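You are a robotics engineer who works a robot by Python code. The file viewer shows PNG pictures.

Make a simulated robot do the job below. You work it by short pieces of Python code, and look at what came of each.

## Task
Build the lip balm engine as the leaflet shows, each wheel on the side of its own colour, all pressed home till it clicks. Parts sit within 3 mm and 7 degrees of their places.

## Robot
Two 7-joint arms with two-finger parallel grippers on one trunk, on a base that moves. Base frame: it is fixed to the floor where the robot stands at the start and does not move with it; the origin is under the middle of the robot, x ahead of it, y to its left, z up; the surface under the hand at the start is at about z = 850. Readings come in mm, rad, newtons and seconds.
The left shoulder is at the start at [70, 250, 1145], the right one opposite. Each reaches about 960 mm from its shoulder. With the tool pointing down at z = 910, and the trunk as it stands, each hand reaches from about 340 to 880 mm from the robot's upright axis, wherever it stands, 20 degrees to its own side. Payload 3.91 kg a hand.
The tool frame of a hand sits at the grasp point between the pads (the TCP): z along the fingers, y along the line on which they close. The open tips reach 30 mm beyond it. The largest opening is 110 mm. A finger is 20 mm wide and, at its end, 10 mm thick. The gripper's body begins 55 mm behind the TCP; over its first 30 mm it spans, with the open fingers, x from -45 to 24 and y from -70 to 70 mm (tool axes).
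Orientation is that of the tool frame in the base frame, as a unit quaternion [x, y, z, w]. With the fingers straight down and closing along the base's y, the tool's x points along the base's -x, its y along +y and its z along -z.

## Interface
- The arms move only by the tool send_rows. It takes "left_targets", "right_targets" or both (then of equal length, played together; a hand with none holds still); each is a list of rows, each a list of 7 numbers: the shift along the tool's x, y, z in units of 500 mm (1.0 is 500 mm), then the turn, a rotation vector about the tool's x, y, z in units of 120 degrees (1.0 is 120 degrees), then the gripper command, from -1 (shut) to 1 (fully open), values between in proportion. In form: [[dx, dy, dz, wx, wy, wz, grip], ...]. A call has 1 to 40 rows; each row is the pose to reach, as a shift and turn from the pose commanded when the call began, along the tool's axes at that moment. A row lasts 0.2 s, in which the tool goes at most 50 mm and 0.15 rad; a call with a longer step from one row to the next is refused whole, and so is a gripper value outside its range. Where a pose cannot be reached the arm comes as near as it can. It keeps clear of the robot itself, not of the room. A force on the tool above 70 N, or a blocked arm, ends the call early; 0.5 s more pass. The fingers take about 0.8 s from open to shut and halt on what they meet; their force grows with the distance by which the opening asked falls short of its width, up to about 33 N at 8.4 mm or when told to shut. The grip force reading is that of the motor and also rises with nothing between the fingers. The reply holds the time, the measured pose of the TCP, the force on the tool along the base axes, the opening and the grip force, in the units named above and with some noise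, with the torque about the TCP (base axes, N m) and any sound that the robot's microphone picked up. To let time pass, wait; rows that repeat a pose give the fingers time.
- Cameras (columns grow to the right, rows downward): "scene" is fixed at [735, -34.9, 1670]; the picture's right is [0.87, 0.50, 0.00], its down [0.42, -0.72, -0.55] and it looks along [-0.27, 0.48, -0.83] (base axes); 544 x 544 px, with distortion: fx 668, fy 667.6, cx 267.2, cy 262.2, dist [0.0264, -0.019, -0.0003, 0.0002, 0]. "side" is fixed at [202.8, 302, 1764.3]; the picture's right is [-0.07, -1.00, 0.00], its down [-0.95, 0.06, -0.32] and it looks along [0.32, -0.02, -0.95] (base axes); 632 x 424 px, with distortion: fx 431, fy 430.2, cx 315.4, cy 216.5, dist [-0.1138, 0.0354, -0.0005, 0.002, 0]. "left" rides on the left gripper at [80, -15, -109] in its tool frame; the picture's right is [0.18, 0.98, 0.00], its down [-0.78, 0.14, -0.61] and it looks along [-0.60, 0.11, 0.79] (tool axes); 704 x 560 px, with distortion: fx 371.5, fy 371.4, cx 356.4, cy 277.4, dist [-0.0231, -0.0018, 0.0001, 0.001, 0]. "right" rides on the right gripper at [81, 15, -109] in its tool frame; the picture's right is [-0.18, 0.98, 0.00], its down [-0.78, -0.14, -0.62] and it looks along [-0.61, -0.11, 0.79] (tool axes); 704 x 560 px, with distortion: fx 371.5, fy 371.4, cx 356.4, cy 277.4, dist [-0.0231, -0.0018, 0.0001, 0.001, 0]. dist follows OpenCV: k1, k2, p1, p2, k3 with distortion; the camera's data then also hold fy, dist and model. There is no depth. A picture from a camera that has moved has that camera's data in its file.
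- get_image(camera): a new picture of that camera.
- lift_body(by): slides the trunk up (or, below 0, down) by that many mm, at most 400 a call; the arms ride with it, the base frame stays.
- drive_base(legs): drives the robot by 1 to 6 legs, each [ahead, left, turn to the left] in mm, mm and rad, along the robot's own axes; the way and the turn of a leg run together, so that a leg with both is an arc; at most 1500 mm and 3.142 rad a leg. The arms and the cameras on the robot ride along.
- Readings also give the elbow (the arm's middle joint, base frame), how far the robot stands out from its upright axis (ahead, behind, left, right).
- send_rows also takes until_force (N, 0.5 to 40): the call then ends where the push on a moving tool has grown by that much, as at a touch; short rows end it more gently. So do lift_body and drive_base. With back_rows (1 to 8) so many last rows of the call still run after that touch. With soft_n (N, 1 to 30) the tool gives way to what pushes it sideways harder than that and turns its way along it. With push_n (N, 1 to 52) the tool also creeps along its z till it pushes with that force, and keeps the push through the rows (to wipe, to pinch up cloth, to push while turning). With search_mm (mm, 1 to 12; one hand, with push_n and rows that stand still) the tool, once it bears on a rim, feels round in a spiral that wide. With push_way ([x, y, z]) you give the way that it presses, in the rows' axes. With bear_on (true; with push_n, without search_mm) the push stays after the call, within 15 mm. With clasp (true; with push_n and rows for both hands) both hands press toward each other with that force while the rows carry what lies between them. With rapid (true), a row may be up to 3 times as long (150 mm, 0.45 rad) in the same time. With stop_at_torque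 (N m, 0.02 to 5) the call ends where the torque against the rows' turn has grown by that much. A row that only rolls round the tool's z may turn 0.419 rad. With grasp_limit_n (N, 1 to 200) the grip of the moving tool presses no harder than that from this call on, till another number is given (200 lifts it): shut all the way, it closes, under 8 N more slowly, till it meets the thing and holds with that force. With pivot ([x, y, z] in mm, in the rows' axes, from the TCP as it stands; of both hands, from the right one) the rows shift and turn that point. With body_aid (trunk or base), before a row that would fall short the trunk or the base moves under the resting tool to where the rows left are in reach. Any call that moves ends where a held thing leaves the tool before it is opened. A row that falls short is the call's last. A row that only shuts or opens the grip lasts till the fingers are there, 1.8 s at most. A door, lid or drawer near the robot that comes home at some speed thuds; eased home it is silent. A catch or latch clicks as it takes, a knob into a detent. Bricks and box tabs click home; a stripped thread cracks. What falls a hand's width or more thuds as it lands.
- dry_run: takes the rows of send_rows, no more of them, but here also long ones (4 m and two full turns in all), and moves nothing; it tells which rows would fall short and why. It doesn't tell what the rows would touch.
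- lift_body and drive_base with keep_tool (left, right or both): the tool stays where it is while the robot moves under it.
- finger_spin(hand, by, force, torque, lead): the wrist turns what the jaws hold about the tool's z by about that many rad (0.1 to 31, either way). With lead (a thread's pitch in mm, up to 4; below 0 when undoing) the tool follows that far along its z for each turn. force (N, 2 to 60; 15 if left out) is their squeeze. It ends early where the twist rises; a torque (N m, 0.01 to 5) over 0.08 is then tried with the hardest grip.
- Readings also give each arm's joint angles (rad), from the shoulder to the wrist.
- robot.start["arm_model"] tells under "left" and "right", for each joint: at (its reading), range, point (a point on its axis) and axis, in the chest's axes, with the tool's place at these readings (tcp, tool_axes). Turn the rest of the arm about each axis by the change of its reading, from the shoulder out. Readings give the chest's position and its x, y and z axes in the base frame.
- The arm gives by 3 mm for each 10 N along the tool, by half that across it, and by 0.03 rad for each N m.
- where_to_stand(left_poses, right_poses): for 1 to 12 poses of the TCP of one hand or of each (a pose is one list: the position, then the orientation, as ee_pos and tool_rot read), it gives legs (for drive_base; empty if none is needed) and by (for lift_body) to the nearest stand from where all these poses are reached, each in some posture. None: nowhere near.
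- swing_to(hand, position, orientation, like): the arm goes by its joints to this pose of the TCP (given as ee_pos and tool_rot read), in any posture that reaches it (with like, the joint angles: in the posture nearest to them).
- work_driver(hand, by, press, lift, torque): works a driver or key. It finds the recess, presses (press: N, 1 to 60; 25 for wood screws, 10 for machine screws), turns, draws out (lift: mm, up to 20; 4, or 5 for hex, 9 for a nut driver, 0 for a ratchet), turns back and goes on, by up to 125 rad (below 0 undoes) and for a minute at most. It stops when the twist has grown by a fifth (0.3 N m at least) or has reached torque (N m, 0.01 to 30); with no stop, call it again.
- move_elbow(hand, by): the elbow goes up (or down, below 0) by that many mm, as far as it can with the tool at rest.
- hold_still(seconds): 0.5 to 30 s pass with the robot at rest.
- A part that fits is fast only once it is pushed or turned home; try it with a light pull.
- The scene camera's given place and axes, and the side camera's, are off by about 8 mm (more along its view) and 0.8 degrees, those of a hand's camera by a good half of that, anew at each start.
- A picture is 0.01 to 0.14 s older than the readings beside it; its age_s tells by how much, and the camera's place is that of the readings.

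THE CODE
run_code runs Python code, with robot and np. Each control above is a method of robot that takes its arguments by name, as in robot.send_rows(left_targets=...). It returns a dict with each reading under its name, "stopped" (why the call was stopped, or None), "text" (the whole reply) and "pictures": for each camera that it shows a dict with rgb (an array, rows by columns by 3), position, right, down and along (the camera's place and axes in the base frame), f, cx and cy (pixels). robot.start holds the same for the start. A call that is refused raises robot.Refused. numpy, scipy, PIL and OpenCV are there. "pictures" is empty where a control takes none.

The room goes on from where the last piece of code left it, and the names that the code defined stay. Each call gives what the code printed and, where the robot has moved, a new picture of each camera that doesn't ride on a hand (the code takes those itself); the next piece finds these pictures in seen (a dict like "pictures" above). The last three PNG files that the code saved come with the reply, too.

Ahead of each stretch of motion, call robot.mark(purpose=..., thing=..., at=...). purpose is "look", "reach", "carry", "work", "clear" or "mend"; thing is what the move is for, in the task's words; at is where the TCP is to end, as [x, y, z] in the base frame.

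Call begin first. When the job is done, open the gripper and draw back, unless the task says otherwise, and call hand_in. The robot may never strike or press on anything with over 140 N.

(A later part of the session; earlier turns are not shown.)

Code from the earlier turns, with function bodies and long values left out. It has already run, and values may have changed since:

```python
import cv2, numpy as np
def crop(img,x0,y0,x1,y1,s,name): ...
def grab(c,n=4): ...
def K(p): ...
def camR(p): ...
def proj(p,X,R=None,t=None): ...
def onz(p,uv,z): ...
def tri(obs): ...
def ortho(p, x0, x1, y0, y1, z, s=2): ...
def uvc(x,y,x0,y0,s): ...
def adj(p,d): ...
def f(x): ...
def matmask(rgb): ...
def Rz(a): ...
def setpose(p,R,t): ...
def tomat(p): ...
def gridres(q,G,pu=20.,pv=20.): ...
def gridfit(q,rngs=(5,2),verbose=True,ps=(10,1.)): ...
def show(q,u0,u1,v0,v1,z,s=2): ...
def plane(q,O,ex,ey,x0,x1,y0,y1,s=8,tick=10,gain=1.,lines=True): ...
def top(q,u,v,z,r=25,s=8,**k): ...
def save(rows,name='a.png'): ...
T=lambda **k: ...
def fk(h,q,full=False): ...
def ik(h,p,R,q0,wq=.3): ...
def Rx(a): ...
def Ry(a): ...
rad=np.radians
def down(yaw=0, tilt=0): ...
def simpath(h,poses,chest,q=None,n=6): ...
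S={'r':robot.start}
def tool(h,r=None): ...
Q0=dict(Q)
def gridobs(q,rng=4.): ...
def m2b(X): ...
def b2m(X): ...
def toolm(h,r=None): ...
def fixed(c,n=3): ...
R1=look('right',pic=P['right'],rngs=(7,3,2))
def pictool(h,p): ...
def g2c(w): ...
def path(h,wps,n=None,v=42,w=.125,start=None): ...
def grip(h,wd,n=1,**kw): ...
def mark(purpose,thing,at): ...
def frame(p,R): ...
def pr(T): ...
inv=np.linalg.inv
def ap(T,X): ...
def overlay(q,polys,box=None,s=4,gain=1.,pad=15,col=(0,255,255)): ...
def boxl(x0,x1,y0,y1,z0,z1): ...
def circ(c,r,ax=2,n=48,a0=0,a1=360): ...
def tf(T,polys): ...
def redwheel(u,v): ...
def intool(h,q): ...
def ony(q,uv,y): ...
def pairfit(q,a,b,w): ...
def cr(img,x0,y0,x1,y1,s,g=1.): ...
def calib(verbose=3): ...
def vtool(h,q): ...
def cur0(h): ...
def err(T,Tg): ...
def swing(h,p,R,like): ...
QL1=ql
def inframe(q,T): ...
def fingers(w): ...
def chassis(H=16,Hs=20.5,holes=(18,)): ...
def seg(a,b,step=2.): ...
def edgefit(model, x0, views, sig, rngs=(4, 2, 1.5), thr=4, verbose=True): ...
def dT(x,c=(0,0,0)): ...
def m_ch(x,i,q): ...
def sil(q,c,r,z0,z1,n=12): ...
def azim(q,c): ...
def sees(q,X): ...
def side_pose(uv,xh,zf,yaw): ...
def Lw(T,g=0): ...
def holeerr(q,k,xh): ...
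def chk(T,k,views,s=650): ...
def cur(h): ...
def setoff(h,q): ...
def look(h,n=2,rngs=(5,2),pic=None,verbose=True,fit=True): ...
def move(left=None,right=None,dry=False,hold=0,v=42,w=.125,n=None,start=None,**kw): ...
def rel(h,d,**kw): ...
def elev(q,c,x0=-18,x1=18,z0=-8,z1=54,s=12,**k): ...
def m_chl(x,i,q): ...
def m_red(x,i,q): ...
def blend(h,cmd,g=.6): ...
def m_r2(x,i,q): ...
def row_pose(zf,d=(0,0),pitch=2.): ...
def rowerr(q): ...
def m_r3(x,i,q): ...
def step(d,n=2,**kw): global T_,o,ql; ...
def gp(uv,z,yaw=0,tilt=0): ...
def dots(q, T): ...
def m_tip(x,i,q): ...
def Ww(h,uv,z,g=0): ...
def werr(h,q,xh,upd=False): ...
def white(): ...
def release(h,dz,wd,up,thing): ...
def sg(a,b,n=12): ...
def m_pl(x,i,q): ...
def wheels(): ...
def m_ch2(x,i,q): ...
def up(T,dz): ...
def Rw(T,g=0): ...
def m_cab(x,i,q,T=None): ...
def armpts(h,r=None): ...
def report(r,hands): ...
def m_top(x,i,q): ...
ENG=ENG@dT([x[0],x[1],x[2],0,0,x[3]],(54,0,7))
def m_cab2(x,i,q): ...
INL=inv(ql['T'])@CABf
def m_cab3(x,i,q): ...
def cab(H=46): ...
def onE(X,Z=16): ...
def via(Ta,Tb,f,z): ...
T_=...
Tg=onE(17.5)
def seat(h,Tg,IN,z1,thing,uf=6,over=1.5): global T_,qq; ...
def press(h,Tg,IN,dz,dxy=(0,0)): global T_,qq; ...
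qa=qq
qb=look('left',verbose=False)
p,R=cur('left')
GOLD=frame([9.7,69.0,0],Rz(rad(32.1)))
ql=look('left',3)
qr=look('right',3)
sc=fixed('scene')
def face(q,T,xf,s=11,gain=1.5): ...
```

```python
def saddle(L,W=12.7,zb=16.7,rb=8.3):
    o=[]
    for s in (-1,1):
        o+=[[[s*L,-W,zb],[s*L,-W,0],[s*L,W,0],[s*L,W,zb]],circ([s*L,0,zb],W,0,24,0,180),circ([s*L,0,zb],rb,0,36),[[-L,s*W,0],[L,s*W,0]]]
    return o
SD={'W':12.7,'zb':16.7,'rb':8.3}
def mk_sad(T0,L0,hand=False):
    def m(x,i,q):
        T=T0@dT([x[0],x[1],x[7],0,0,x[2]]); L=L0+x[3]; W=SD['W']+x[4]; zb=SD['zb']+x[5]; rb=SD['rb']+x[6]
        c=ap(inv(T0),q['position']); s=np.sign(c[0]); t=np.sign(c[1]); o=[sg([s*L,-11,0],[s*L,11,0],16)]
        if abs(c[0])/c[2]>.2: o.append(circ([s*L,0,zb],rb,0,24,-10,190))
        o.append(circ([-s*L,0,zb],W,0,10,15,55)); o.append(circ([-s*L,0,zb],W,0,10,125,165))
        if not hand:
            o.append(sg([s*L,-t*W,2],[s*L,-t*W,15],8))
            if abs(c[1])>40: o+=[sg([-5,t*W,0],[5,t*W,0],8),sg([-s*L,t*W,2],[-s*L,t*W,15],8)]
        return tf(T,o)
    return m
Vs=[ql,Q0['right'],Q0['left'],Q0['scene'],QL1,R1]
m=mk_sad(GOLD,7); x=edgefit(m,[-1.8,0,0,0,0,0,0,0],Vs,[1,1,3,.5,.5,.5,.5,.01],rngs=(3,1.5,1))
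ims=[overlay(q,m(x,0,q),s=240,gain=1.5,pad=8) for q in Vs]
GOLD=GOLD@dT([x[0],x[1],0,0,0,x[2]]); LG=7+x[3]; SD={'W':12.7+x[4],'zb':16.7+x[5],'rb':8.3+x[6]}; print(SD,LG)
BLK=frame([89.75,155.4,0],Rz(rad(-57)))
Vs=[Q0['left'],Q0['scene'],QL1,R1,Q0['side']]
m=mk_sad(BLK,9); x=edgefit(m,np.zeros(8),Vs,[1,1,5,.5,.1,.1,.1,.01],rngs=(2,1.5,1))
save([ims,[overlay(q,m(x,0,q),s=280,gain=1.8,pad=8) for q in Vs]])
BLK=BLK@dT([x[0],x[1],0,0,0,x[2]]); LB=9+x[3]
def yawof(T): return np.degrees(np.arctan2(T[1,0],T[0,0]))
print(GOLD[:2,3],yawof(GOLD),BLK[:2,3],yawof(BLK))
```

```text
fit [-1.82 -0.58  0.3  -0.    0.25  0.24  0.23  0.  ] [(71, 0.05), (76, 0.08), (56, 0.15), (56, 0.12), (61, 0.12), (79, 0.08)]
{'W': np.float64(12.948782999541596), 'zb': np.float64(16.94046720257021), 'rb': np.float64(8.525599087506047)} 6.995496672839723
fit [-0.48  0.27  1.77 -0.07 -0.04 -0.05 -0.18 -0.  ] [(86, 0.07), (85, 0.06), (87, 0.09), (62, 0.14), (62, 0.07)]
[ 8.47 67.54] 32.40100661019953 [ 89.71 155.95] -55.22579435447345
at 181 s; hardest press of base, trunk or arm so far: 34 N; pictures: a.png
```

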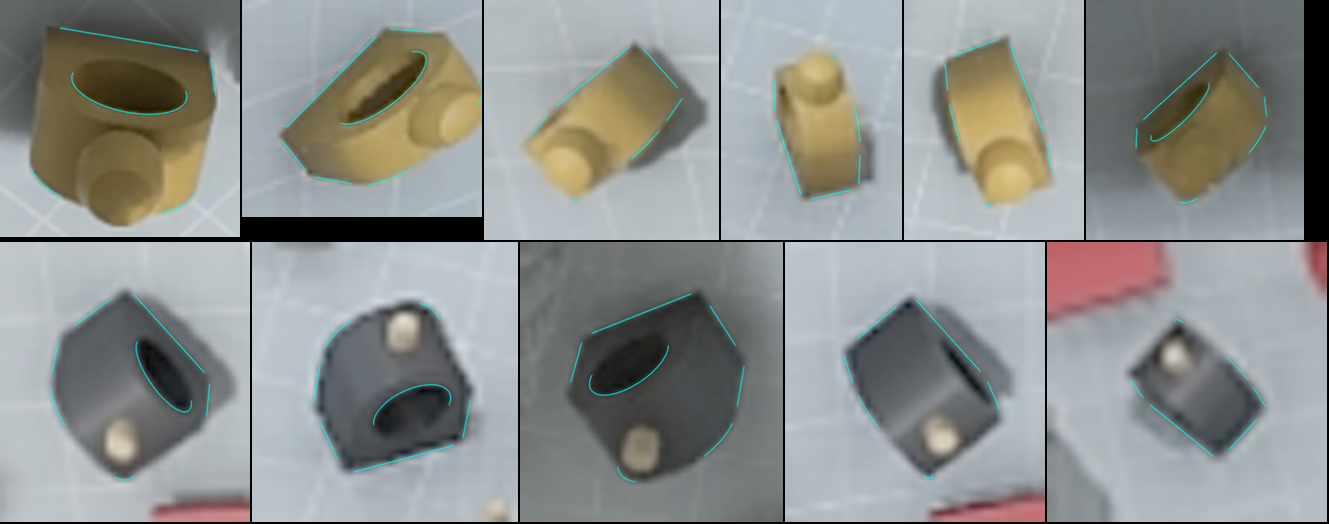

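```python
SD={'W':13.,'zb':17.,'rb':8.45}
def saddle(L,W=13,zb=17,rb=8.45):
    o=[]
    for s in (-1,1):
        o+=[[[s*L,-W,zb],[s*L,-W,0],[s*L,W,0],[s*L,W,zb]],circ([s*L,0,zb],W,0,24,0,180),circ([s*L,0,zb],rb,0,36),[[-L,s*W,0],[L,s*W,0]]]
    return o
GOLD=GOLD@dT([0,0,0,0,0,180])
def m_top(x,i,q):
    T=ENG@dT([x[0],x[1],x[2],0,0,x[3]],(54,0,7)); c=ap(inv(ENG),q['position']); H=16;W=18; o=[]
    for s in (-1,1): o.append(sg([42,s*W,H],[105,s*W,H],30))
    if c[0]>125: o+=[sg([122,-16,3],[122,16,3],20),sg([39,-16,16],[39,16,16],20),sg([2,-16,62],[2,16,62],20)]
    o.append(sg([108,-16,H],[108,16,H],20))
    return tf(T,o)
def refit_eng(views):
    global ENG
    x=edgefit(m_top,np.zeros(4),views,[2,2,.05,2],rngs=(2,1.2)); ENG=ENG@dT([x[0],x[1],x[2],0,0,x[3]],(54,0,7)); print('  ENG',ENG[:3,3],yawof(ENG))
ENG[2,3]=8.4; refit_eng([qr,sc])
move(left=[(*gp(GOLD[:2,3],66,yawof(GOLD)),42),(*gp(GOLD[:2,3],37.7,yawof(GOLD)),40)],v=14)
ql=look('left'); e_=ql['T'][:3,3]-gp(GOLD[:2,3],37.7,yawof(GOLD))[0]; print(e_)
if np.abs(e_).max()<1.5:
    grip('left',0); ql=look('left',3); sc=fixed('scene')
    m=mk_sad(GOLD,7,True); x=edgefit(m,np.zeros(8),[ql],[1,1,2,.02,.02,.02,.05,.3],rngs=(3,1.5,1))
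    Gf=GOLD@dT([x[0],x[1],x[7],0,0,x[2]]); INL=inv(ql['T'])@Gf; print(INL[:3,3])
    save([[overlay(ql,m(x,0,ql),s=600,gain=1.5,pad=20),overlay(sc,tf(Gf,saddle(7)),s=400,gain=1.5,pad=10),overlay(qr,tf(ENG,chassis())+tf(onE(17.5),cab()),s=700,gain=1.3)]])
```

```text
fit [ 0.15  0.09  0.01 -0.28] [(109, 0.14), (140, 0.13)]
  ENG [-79.42  67.97   8.41] -90.18974283311736
left p [ 8.5  67.99 40.34] F [-0.74 -0.55  0.4 ] T [-0.01 -0.02  0.02] w 39.4 g 0.1 q [ 1.49  0.47 -1.82  1.71  1.46 -1.29 -1.31] elbow [-120.  403.  335.]
  t 182.4 stopped: None ['hardest press of base, trunk or arm so far: 34 N', 'stops so far: 1']
  left n 401 at [ 9.57 68.83 38.93] off [-0.76 -0.6  -0.33] [0.07 0.05 0.02]
[0.26 0.76 1.23]
left p [ 8.29 67.94 40.44] F [ 0.13 -0.34 -0.2 ] T [ 0.04 -0.02 -0.01] w 24.9 g 32.7 q [ 1.5   0.47 -1.82  1.71  1.46 -1.29 -1.31] elbow [-120.  403.  335.]
  t 183.0 stopped: None ['left_mean force: [-0.24, -0.26, 0.0]', 'right_mean force: [0.59, 0.16, -0.15]', 'hardest press of base, trunk or arm so far: 34 N', 'stops so far: 1']
  left n 411 at [ 9.41 68.75 38.97] off [-0.66 -0.58 -0.41] [0.07 0.05 0.02]
fit [ 0.36 -0.41 -0.19 -0.   -0.01  0.    0.04 -0.02] [(61, 0.1)]
[-1.74  0.03 38.99]
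at 183 s; hardest press of base, trunk or arm so far: 34 N; pictures: scene, side, a.png
```

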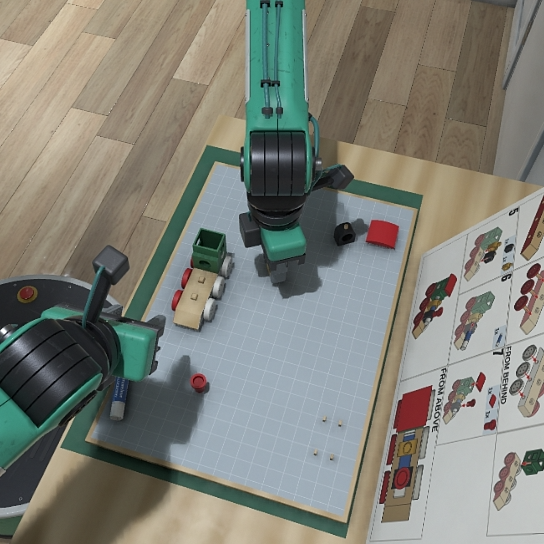

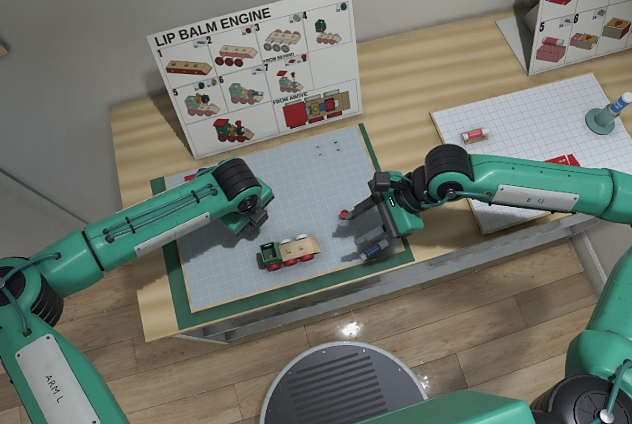

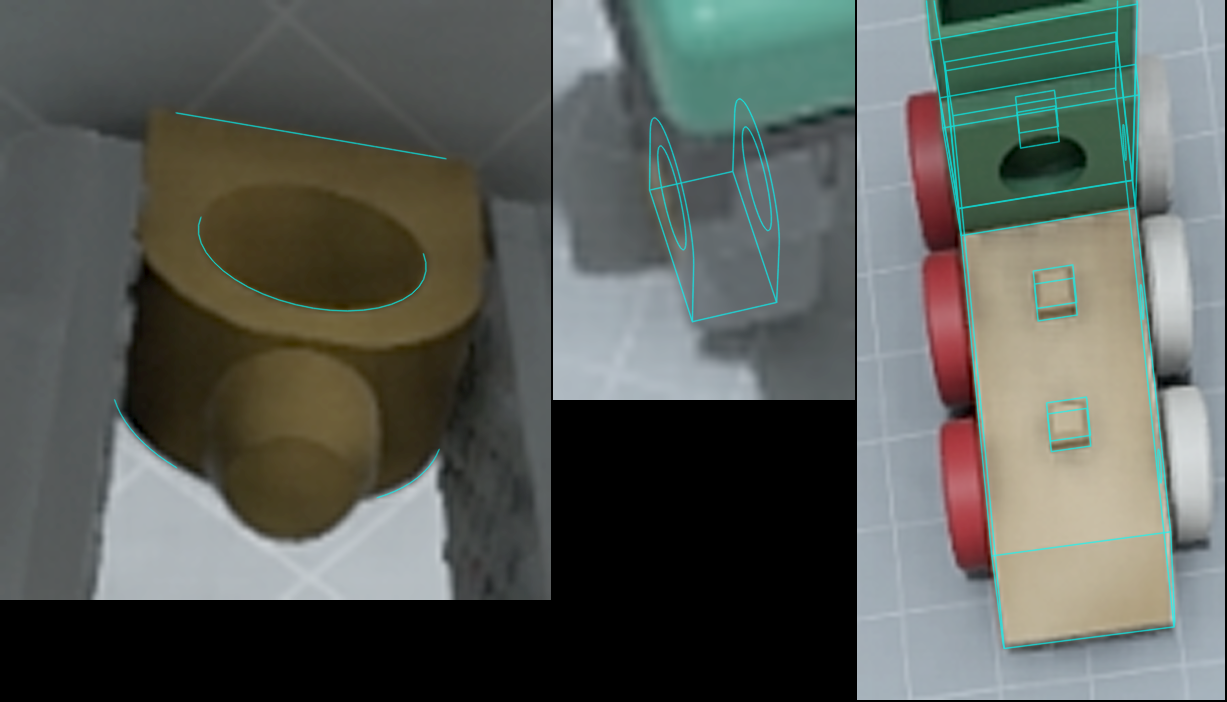

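```python
Tg=onE(56)
def sh(T,d): T=T.copy(); T[:3,3]+=d; return T
L=[Lw(up(Gf,30)),Lw(sh(Tg,[42,-8,24])),Lw(sh(Tg,[3,-4,22])),Lw(sh(Tg,[0,-.5,12]))]
r=move(left=L,dry=True,v=22)
if 'every row' in r['text']:
    mark('carry','gold saddle onto the middle stud',Lw(Tg)[0])
    move(left=L,v=22)
    ql=look('left'); qr=look('right',3); sc=fixed('scene'); T_=ql['T']@INL; print(err(T_,Tg))
    m=mk_sad(T_,7,True); x=edgefit(m,np.zeros(8),[qr],[1,1,.3,.02,.02,.02,.05,.1],rngs=(2,1.5,1))
    save([[overlay(q,tf(T_,saddle(7))+tf(ENG,chassis()),s=650,gain=1.5,pad=20) for q in (ql,qr,sc)]])
```

```text
14 every row is in reach
left p [-81.68  13.78  79.18] F [-0.11  0.85  0.3 ] T [-0.02 -0.01 -0.  ] w 24.9 g 32.7 q [ 1.54  0.4  -1.78  1.95  1.46 -1.37 -0.01] elbow [-109.  374.  342.]
  t 186.1 stopped: None ['hardest press of base, trunk or arm so far: 34 N', 'stops so far: 1']
  left n 373 at [-81.28  13.12  76.6 ] off [-0.99 -1.25 -0.41] [0.13 0.01 0.01]
  right n 524 at [ -99.7  -134.19  150.39] off [ 1.12  0.2  -0.37] [0.16 0.   0.03]
[-1.69 -0.6  13.2   0.08  0.18 -0.04]
fit [-0.38 -0.06  0.29  0.01  0.    0.    0.1   0.02] [(55, 0.08)]
at 186 s; hardest press of base, trunk or arm so far: 34 N; pictures: scene, side, a.png
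```

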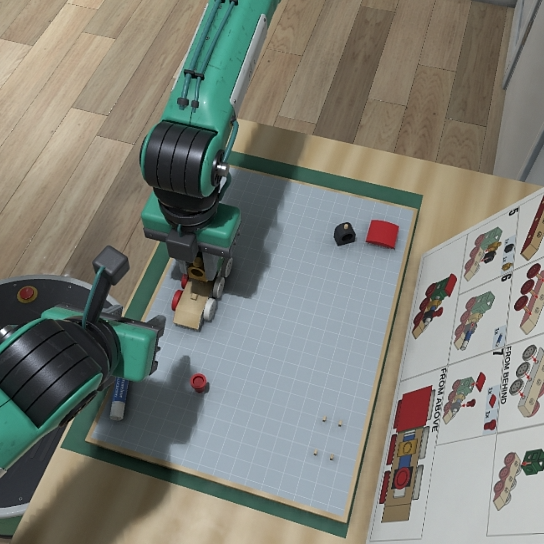

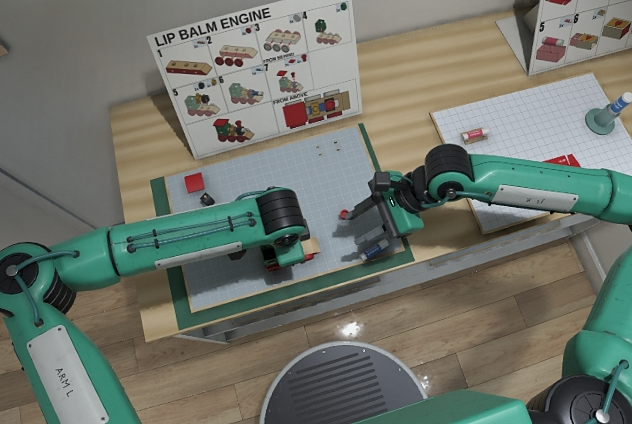

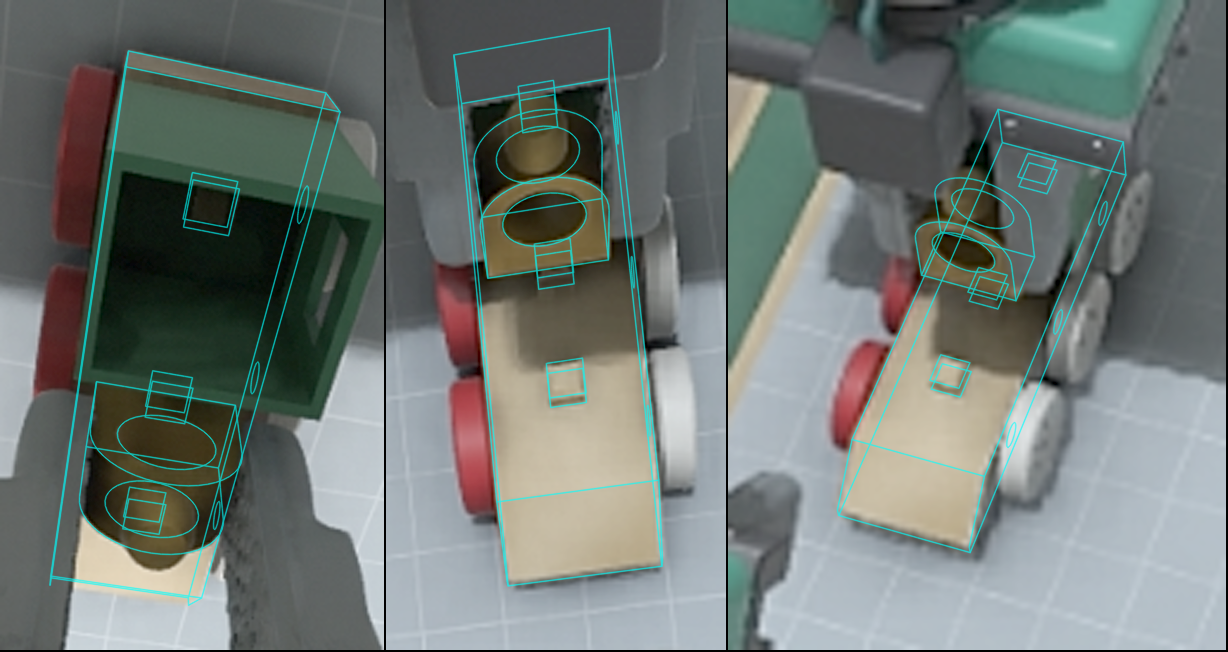

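```python
INL=INL@dT([-.2,0,0,0,0,0])
r=seat('left',Tg,INL,7,'gold saddle')
def pulltest(h,Tg,IN,box=(270,120,460,300)):
    press(h,Tg,IN,4); qa=qq; F=S['r'][h+'_ft_force'][2]
    rel(h,[0,0,F/2.4+2.2],v=4); qb=look(h,verbose=False); e_=err(qb['T']@IN,Tg); print('  lifted',e_)
    save([[cr(q['rgb'],*box,3.6,1.6) for q in (qa,qb)]]); return e_
if 'snap' in r['text']: e_=pulltest('left',Tg,INL)
```

```text
left p [-81.85  13.    71.89] F [-0.29 -1.27 -0.8 ] T [-0.02 -0.04 -0.04] w 24.9 g 33.3 q [ 1.53  0.4  -1.78  1.94  1.45 -1.37 -0.01] elbow [-110.  372.  341.]
  t 186.8 stopped: None ['hardest press of base, trunk or arm so far: 34 N', 'stops so far: 1']
  err [-0.86 -0.28  6.35  0.07  0.16 -0.06]
left p [-79.55  11.44  64.4 ] F [-0.78  0.18  2.4 ] T [ 0.03  0.1  -0.02] w 24.9 g 32.9 q [ 1.52  0.4  -1.79  1.93  1.44 -1.36 -0.01] elbow [-110.  375.  331.]
  t 188.6 stopped: None ['heard: snap', 'hardest press of base, trunk or arm so far: 34 N', 'stops so far: 1']
  err [ 0.31  0.   -0.31  0.12  0.21 -0.04]
left p [-79.57  11.35  64.2 ] F [ 0.75  1.06 14.9 ] T [ 0.13  0.16 -0.05] w 24.9 g 33.0 q [ 1.52  0.4  -1.79  1.93  1.43 -1.36 -0.01] elbow [-111.  376.  337.]
  t 189.9 stopped: None ['left_mean force: [-0.11, 1.45, 14.37]', 'right_mean force: [0.04, -0.05, -0.41]', 'hardest press of base, trunk or arm so far: 34 N', 'stops so far: 1']
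  err [ 0.47 -0.12 -0.55 -0.03 -0.05 -0.06]
left p [-79.91  12.55  68.6 ] F [0.21 0.47 0.1 ] T [-0.03 -0.01 -0.01] w 24.9 g 33.1 q [ 1.52  0.4  -1.78  1.94  1.44 -1.36 -0.01] elbow [-108.  375.  334.]
  t 191.3 stopped: None ['hardest press of base, trunk or arm so far: 34 N', 'stops so far: 1']
  lifted [ 0.71 -0.06  2.79 -0.2  -0.17 -0.06]
at 191 s; hardest press of base, trunk or arm so far: 34 N; pictures: scene, side, a.png
```

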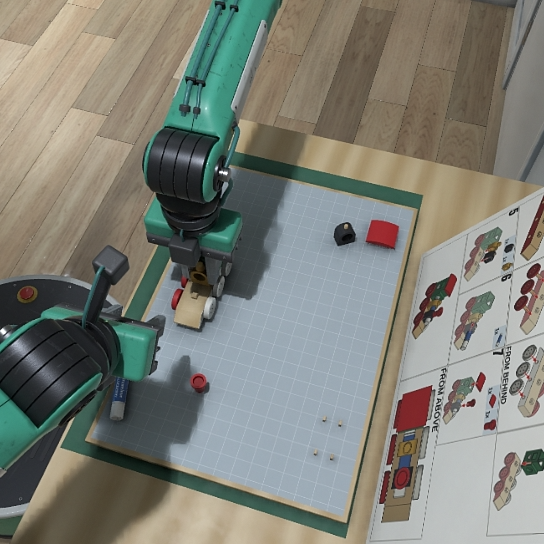

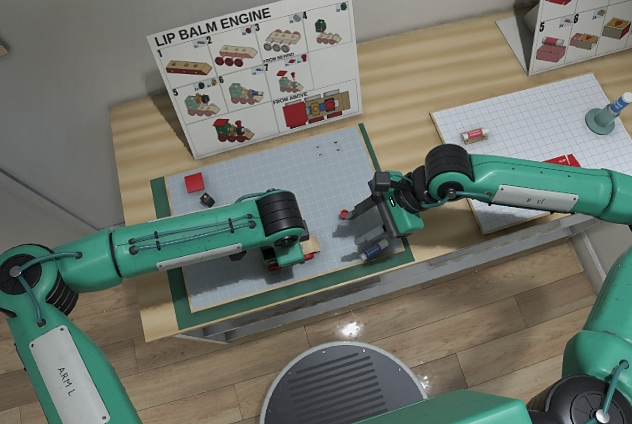

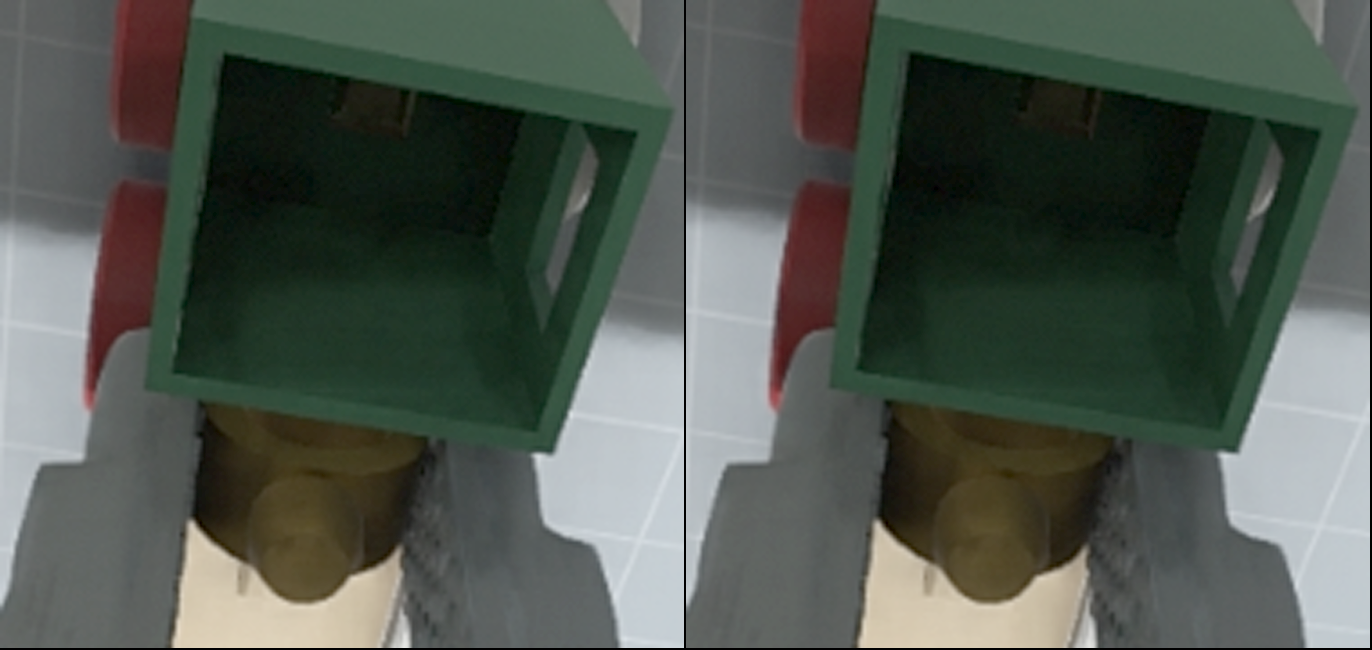

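```python
rel('left',[-.3,0,-3.4],n=3)
p,R=cur('left'); mark('clear','gold saddle',p+[0,0,55])
grip('left',42)
move(left=[(p+[0,-2,55],R,42)],v=25)
yb=yawof(BLK)
mark('reach','black saddle',gp(BLK[:2,3],38,yb)[0])
move(left=[(*gp(BLK[:2,3]+[-20,-20],108,yb),40),(*gp(BLK[:2,3],76,yb),38)],v=30)
ql=look('left',3); qr=look('right',3); sc=fixed('scene'); refit_eng([qr,sc])
m=mk_sad(BLK,9); x=edgefit(m,np.zeros(8),[ql,Q0['scene'],QL1],[1,1,3,.2,.02,.02,.1,.01],rngs=(2,1.5,1))
save([[overlay(ql,m(x,0,ql),s=700,gain=2.2,pad=30),ql['rgb']]])
BLK=BLK@dT([x[0],x[1],0,0,0,x[2]]); yb=yawof(BLK); qblk=ql
```

```text
left p [-80.19  12.21  65.3 ] F [ 0.35 -0.28  0.  ] T [ 0.05 -0.01  0.01] w 24.9 g 33.0 q [ 1.52  0.4  -1.79  1.94  1.43 -1.36 -0.01] elbow [-109.  376.  333.]
  t 192.3 stopped: None ['hardest press of base, trunk or arm so far: 34 N', 'stops so far: 1']
left p [-80.03  12.48  64.3 ] F [-0.32  0.38 -0.3 ] T [ 0.01 -0.03  0.01] w 41.3 g 0.0 q [ 1.52  0.4  -1.79  1.93  1.43 -1.36 -0.01] elbow [-109.  375.  331.]
  t 192.8 stopped: None ['left_mean force: [-0.01, 0.02, -0.31]', 'right_mean force: [-0.03, 0.11, -0.08]', 'hardest press of base, trunk or arm so far: 34 N', 'stops so far: 1']
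left p [-80.94  11.67 118.42] F [ 0.12  0.07 -1.2 ] T [ 0.01 -0.02  0.  ] w 41.3 g 0.1 q [ 1.59  0.41 -1.73  1.97  1.52 -1.42 -0.01] elbow [-111.  380.  368.]
  t 194.9 stopped: None ['hardest press of base, trunk or arm so far: 34 N', 'stops so far: 1']
left p [ 90.52 156.35  77.78] F [ 0.61 -0.04 -0.8 ] T [ 0.03 -0.02 -0.03] w 38.7 g 0.2 q [ 1.54  0.58 -1.75  1.53  1.55 -1.37 -0.01] elbow [-141.  439.  341.]
  t 198.1 stopped: None ['hardest press of base, trunk or arm so far: 34 N', 'stops so far: 1']
  left n 416 at [ 88.67 158.01  75.26] off [-0.99 -1.66 -0.79] [0.06 0.1  0.  ]
  right n 557 at [ -99.83 -133.71  150.51] off [ 0.11  0.74 -0.14] [ 0.09  0.1  -0.08]
fit [0.33 0.55 0.02 0.41] [(99, 0.15), (133, 0.19)]
  ENG [-79.25  67.64   8.42] -89.78261932526866
fit [-0.04  0.03  0.04  0.   -0.01 -0.21  0.04 -0.  ] [(71, 0.09), (85, 0.08), (87, 0.07)]
at 198 s; hardest press of base, trunk or arm so far: 34 N; pictures: scene, side, a.png
```

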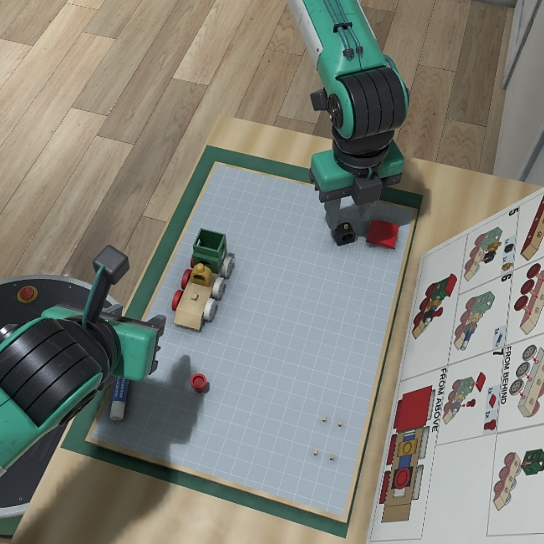

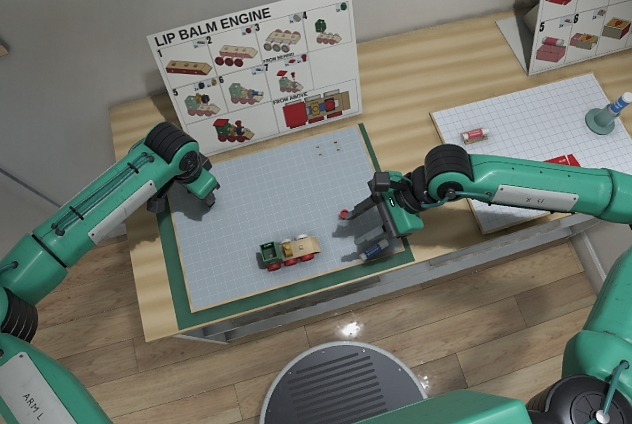

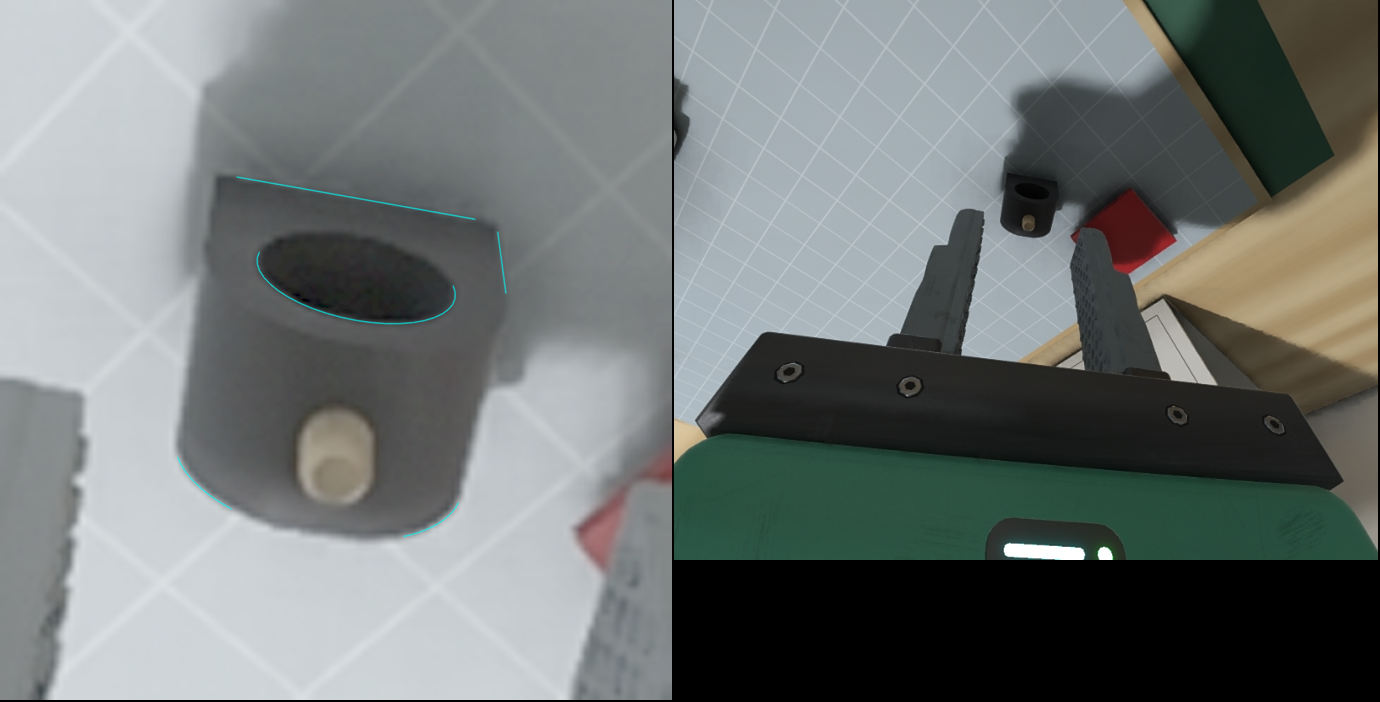

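```python
move(left=[(*gp(BLK[:2,3],66,yb),38),(*gp(BLK[:2,3],38,yb),37)],v=14)
ql=look('left'); e_=ql['T'][:3,3]-gp(BLK[:2,3],38,yb)[0]; print(e_)
assert np.abs(e_).max()<1.6
grip('left',0); ql=look('left',3)
m=mk_sad(BLK,9,True); x=edgefit(m,np.zeros(8),[ql],[1,1,2,.02,.02,.02,.05,.3],rngs=(3,1.5,1))
Bf=BLK@dT([x[0],x[1],x[7],0,0,x[2]]); INL=inv(ql['T'])@Bf; print(INL[:3,3]); im0=overlay(ql,m(x,0,ql),s=400,gain=2.2,pad=20)
Tg=onE(84)
L=[Lw(up(Bf,30)),Lw(sh(Tg,[70,-2,26])),Lw(sh(Tg,[3,-4,22])),Lw(sh(Tg,[0,-.5,12]))]
r=move(left=L,dry=True,v=26)
if 'every row' in r['text']:
    mark('carry','black saddle onto the front stud',Lw(Tg)[0])
    move(left=L,v=26)
    ql=look('left'); qr=look('right',3); sc=fixed('scene'); T_=ql['T']@INL; print(err(T_,Tg))
    m=mk_sad(T_,9,True); x=edgefit(m,np.zeros(8),[qr],[1,1,.3,.02,.02,.02,.05,.1],rngs=(2,1.5,1))
    save([[im0]+[overlay(q,tf(T_,saddle(9))+tf(ENG,chassis()),s=600,gain=1.5,pad=20) for q in (ql,qr,sc)]])
```

```text
left p [ 89.95 155.66  41.64] F [-0.37  0.19 -0.  ] T [ 0.02  0.01 -0.03] w 38.7 g 0.0 q [ 1.48  0.56 -1.76  1.5   1.51 -1.33 -0.01] elbow [-140.  434.  321.]
  t 199.6 stopped: None ['hardest press of base, trunk or arm so far: 34 N', 'stops so far: 1']
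  left n 266 at [ 89.91 156.39  38.91] off [-0.52 -1.29 -0.19] [0.07 0.02 0.04]
[ 0.77 -0.43  0.91]
left p [ 89.71 155.92  41.44] F [0.25 0.66 0.7 ] T [-0.01  0.04  0.02] w 24.8 g 33.2 q [ 1.48  0.56 -1.76  1.5   1.51 -1.33 -0.01] elbow [-140.  434.  321.]
  t 200.1 stopped: None ['left_mean force: [-0.14, 0.24, -0.11]', 'right_mean force: [-0.19, -0.23, -0.01]', 'hardest press of base, trunk or arm so far: 34 N', 'stops so far: 1']
  left n 257 at [ 89.55 156.95  38.54] off [-0.63 -1.1  -0.38] [0.07 0.03 0.04]
fit [-0.04  0.46  0.2   0.   -0.    0.    0.11  0.11] [(62, 0.09)]
[-0.95  0.16 38.42]
14 every row is in reach
left p [-78.67 -18.26  75.39] F [0.83 0.94 0.4 ] T [ 0.04  0.   -0.02] w 24.8 g 33.1 q [ 1.54  0.32 -1.77  1.89  1.47 -1.38  0.02] elbow [-99. 346. 338.]
  t 203.5 stopped: None ['hardest press of base, trunk or arm so far: 34 N', 'stops so far: 1']
  left n 341 at [-78.68 -17.58  73.05] off [ 0.4  -0.68 -0.4 ] [0.11 0.11 0.  ]
  right n 481 at [ -99.85 -134.27  150.41] off [-1.32  1.05 -0.47] [0.05 0.05 0.01]
[ 0.37 -1.99 10.2   0.09 -0.09  0.29]
fit [-0.24 -0.07 -0.03 -0.   -0.    0.    0.03  0.01] [(40, 0.1)]
at 203 s; hardest press of base, trunk or arm so far: 34 N; pictures: scene, side, a.png
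```

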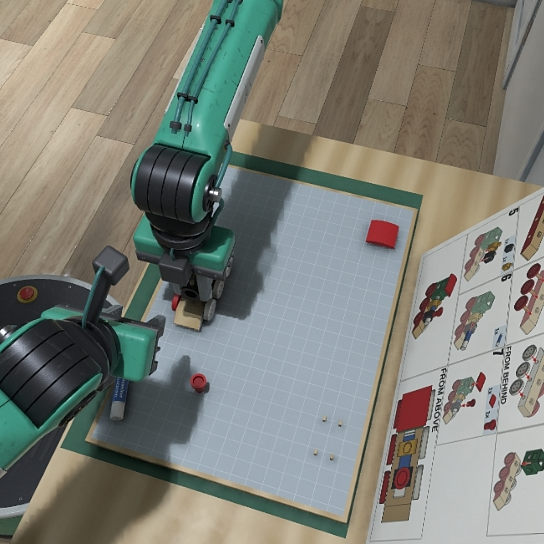

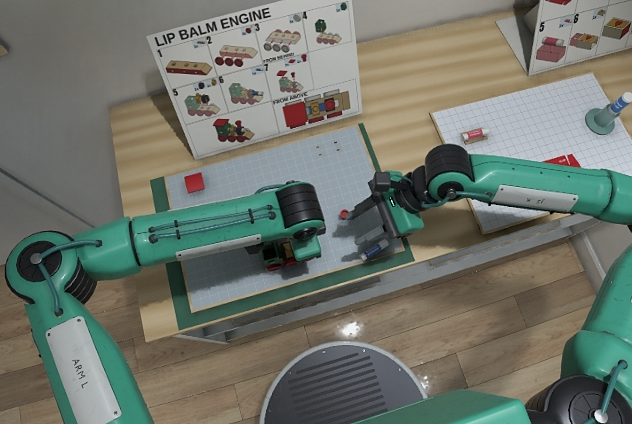

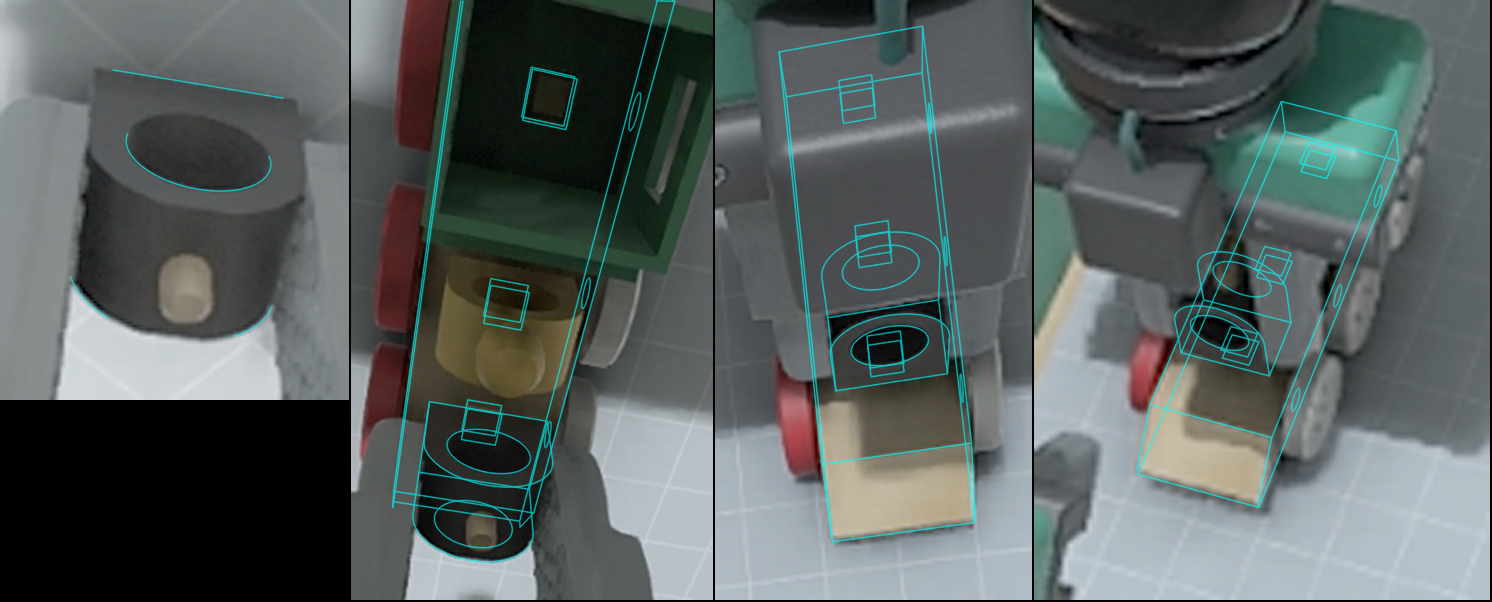

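```python
INL=INL@dT([-.1,0,0,0,0,0])
r=seat('left',Tg,INL,7,'black saddle')
if 'snap' in r['text']: e_=pulltest('left',Tg,INL,box=(280,60,470,290))
```

```text
left p [-80.39 -16.84  73.09] F [-0.23 -0.56  0.  ] T [-0.03 -0.   -0.01] w 24.8 g 32.5 q [ 1.54  0.32 -1.77  1.89  1.47 -1.38  0.01] elbow [-101.  346.  337.]
  t 204.1 stopped: None ['hardest press of base, trunk or arm so far: 34 N', 'stops so far: 1']
  err [-0.73 -0.32  7.92  0.15 -0.03 -0.2 ]
left p [-78.75 -16.81  65.41] F [ 0.74 -0.79  2.5 ] T [-0.01 -0.11 -0.02] w 24.8 g 32.7 q [ 1.52  0.32 -1.78  1.88  1.45 -1.37  0.01] elbow [-100.  348.  334.]
  t 206.2 stopped: None ['heard: snap', 'hardest press of base, trunk or arm so far: 34 N', 'stops so far: 1']
  err [ 0.44  0.08 -0.32  0.03 -0.19 -0.19]
left p [-78.77 -16.9   65.21] F [-2.86  2.3  12.  ] T [ 0.02 -0.05  0.04] w 24.8 g 33.2 q [ 1.52  0.32 -1.78  1.88  1.45 -1.37  0.01] elbow [-102.  343.  332.]
  t 207.5 stopped: None ['left_mean force: [-2.36, 0.63, 11.9]', 'right_mean force: [0.41, 0.04, 0.08]', 'hardest press of base, trunk or arm so far: 34 N', 'stops so far: 1']
  err [ 0.49 -0.03 -0.47  0.07 -0.23 -0.2 ]
left p [-80.03 -17.03  65.7 ] F [-0.05  0.22 -0.4 ] T [-0.01  0.05  0.02] w 24.8 g 33.4 q [ 1.52  0.33 -1.78  1.89  1.45 -1.37  0.01] elbow [-101.  345.  332.]
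  t 208.7 stopped: None ['hardest press of base, trunk or arm so far: 34 N', 'stops so far: 1']
  lifted [ 0.64  1.16  0.69  0.01 -0.1  -0.21]
at 209 s; hardest press of base, trunk or arm so far: 34 N; pictures: scene, side, a.png
```

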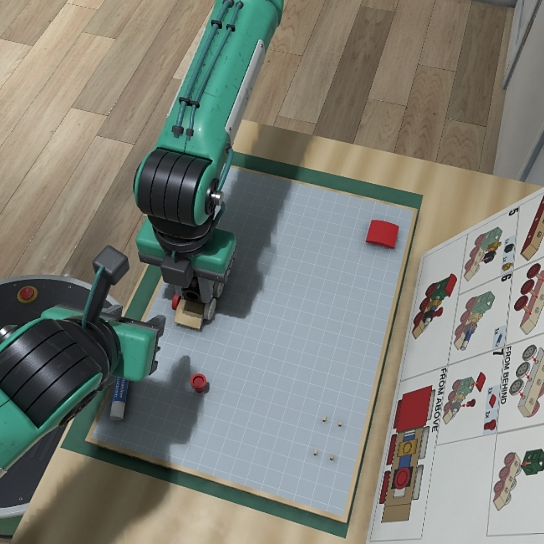

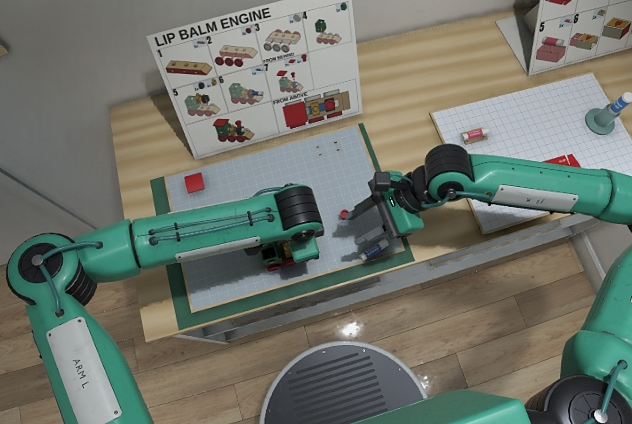

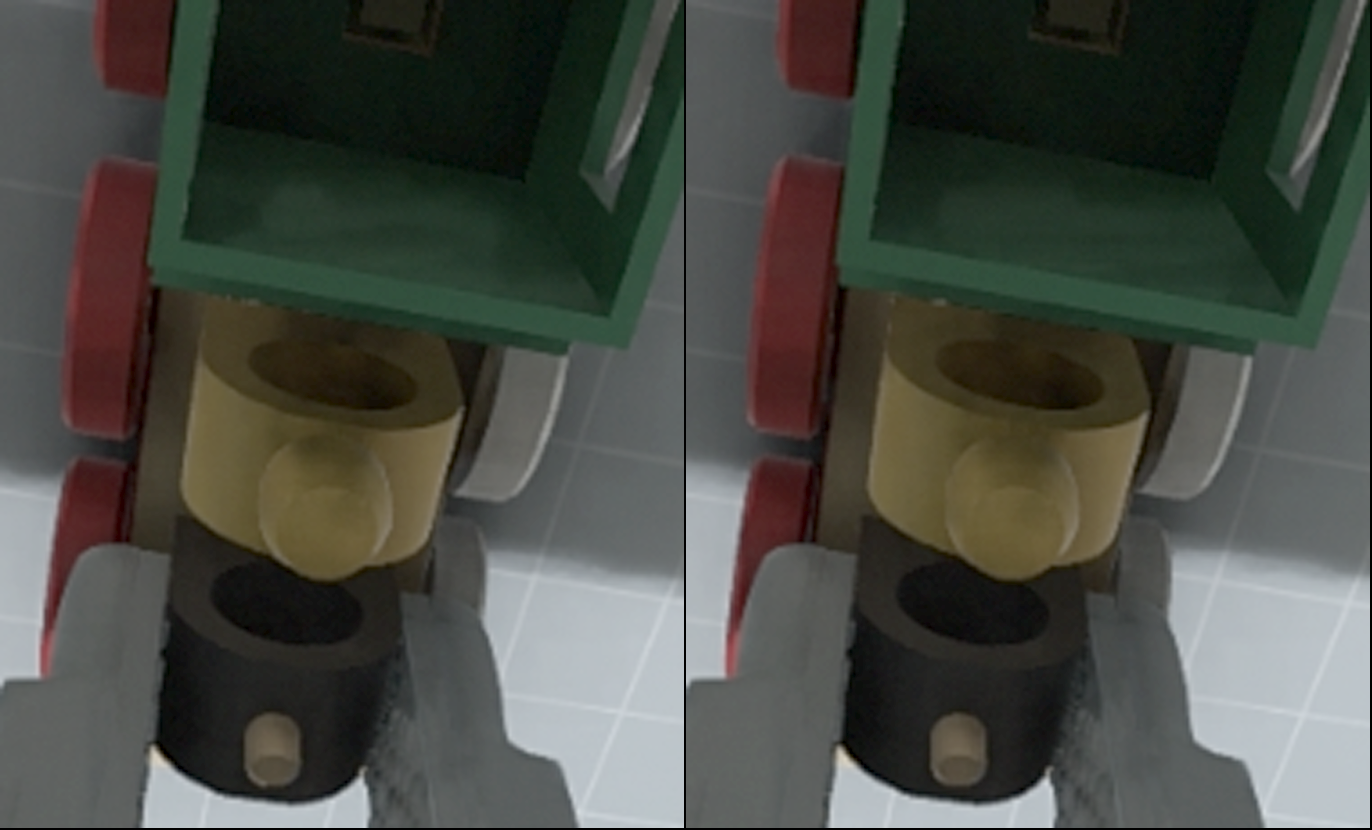

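```python
rel('left',[-.3,-.4,-1.2],n=2)
mark('clear','black saddle',cur('left')[0]+[0,0,8])
grip('left',54)
qr=look('right',3)
BALM=frame([-125.3,-165,8],Rz(rad(-75.5)))   # X from the base end to the cap, origin in the middle
def cylsil(q,T,r,x0,x1,n=15):
    c=ap(inv(T),q['position']); d=np.hypot(c[1],c[2]); a=np.arctan2(c[2],c[1]); b=np.arccos(r/d)
    return [sg([x0,r*np.cos(a+s*b),r*np.sin(a+s*b)],[x1,r*np.cos(a+s*b),r*np.sin(a+s*b)],n) for s in (-1,1)],np.degrees(a)
def m_balm(x,i,q):
    T=BALM@dT([x[0],x[1],x[3],0,0,x[2]]); r=8+x[3]; L=33.5+x[4]
    o,a=cylsil(q,T,r,-22,12,25)
    o+=[circ([-L,0,0],r-.2,0,12,a-70,a+70) if ap(inv(BALM),q['position'])[0]>-33 else circ([-L,0,0],r-.2,0,12,a+110,a+250)]
    o+=[circ([L,0,0],r-.2,0,12,a-70,a+70) if ap(inv(BALM),q['position'])[0]<33 else circ([L,0,0],r-.2,0,12,a+110,a+250)]
    o+=[circ([-23.5+x[5],0,0],r,0,12,a-60,a+60),circ([14.5+x[6],0,0],r,0,12,a-60,a+60)]
    return tf(T,o)
Vs=[qr,Q0['scene'],R1,Q0['side']]
xb=edgefit(m_balm,np.zeros(7),Vs,[2,2,3,.5,1,2,2],rngs=(3,2,1.2))
save([[overlay(q,m_balm(xb,0,q),s=640,gain=1.3,pad=8) for q in Vs[:2]],[overlay(q,m_balm(xb,0,q),s=500,gain=1.3,pad=8) for q in Vs[2:]]])
```

```text
left p [-80.09 -17.32  65.8 ] F [-0.75 -0.14 -1.5 ] T [-0.04  0.02 -0.02] w 24.8 g 33.2 q [ 1.52  0.33 -1.78  1.89  1.45 -1.37  0.01] elbow [-99. 347. 333.]
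  t 209.2 stopped: None ['hardest press of base, trunk or arm so far: 34 N', 'stops so far: 1']
left p [-80.   -16.93  65.21] F [ 0.03  1.02 -0.2 ] T [-0.04  0.01  0.02] w 53.8 g 0.1 q [ 1.52  0.33 -1.78  1.89  1.45 -1.37  0.01] elbow [-103.  350.  332.]
  t 210.6 stopped: None ['left_mean force: [0.0, 0.03, 0.14]', 'right_mean force: [-0.06, 0.14, 0.03]', 'hardest press of base, trunk or arm so far: 34 N', 'stops so far: 1']
  right n 474 at [ -99.91 -134.31  150.39] off [-1.38  1.   -0.49] [0.04 0.04 0.01]
fit [ 0.96  0.72  1.03 -0.82  0.52 -0.08 -0.18] [(78, 0.18), (85, 0.33), (77, 0.68), (92, 0.21)]
at 211 s; hardest press of base, trunk or arm so far: 34 N; pictures: scene, side, a.png
```

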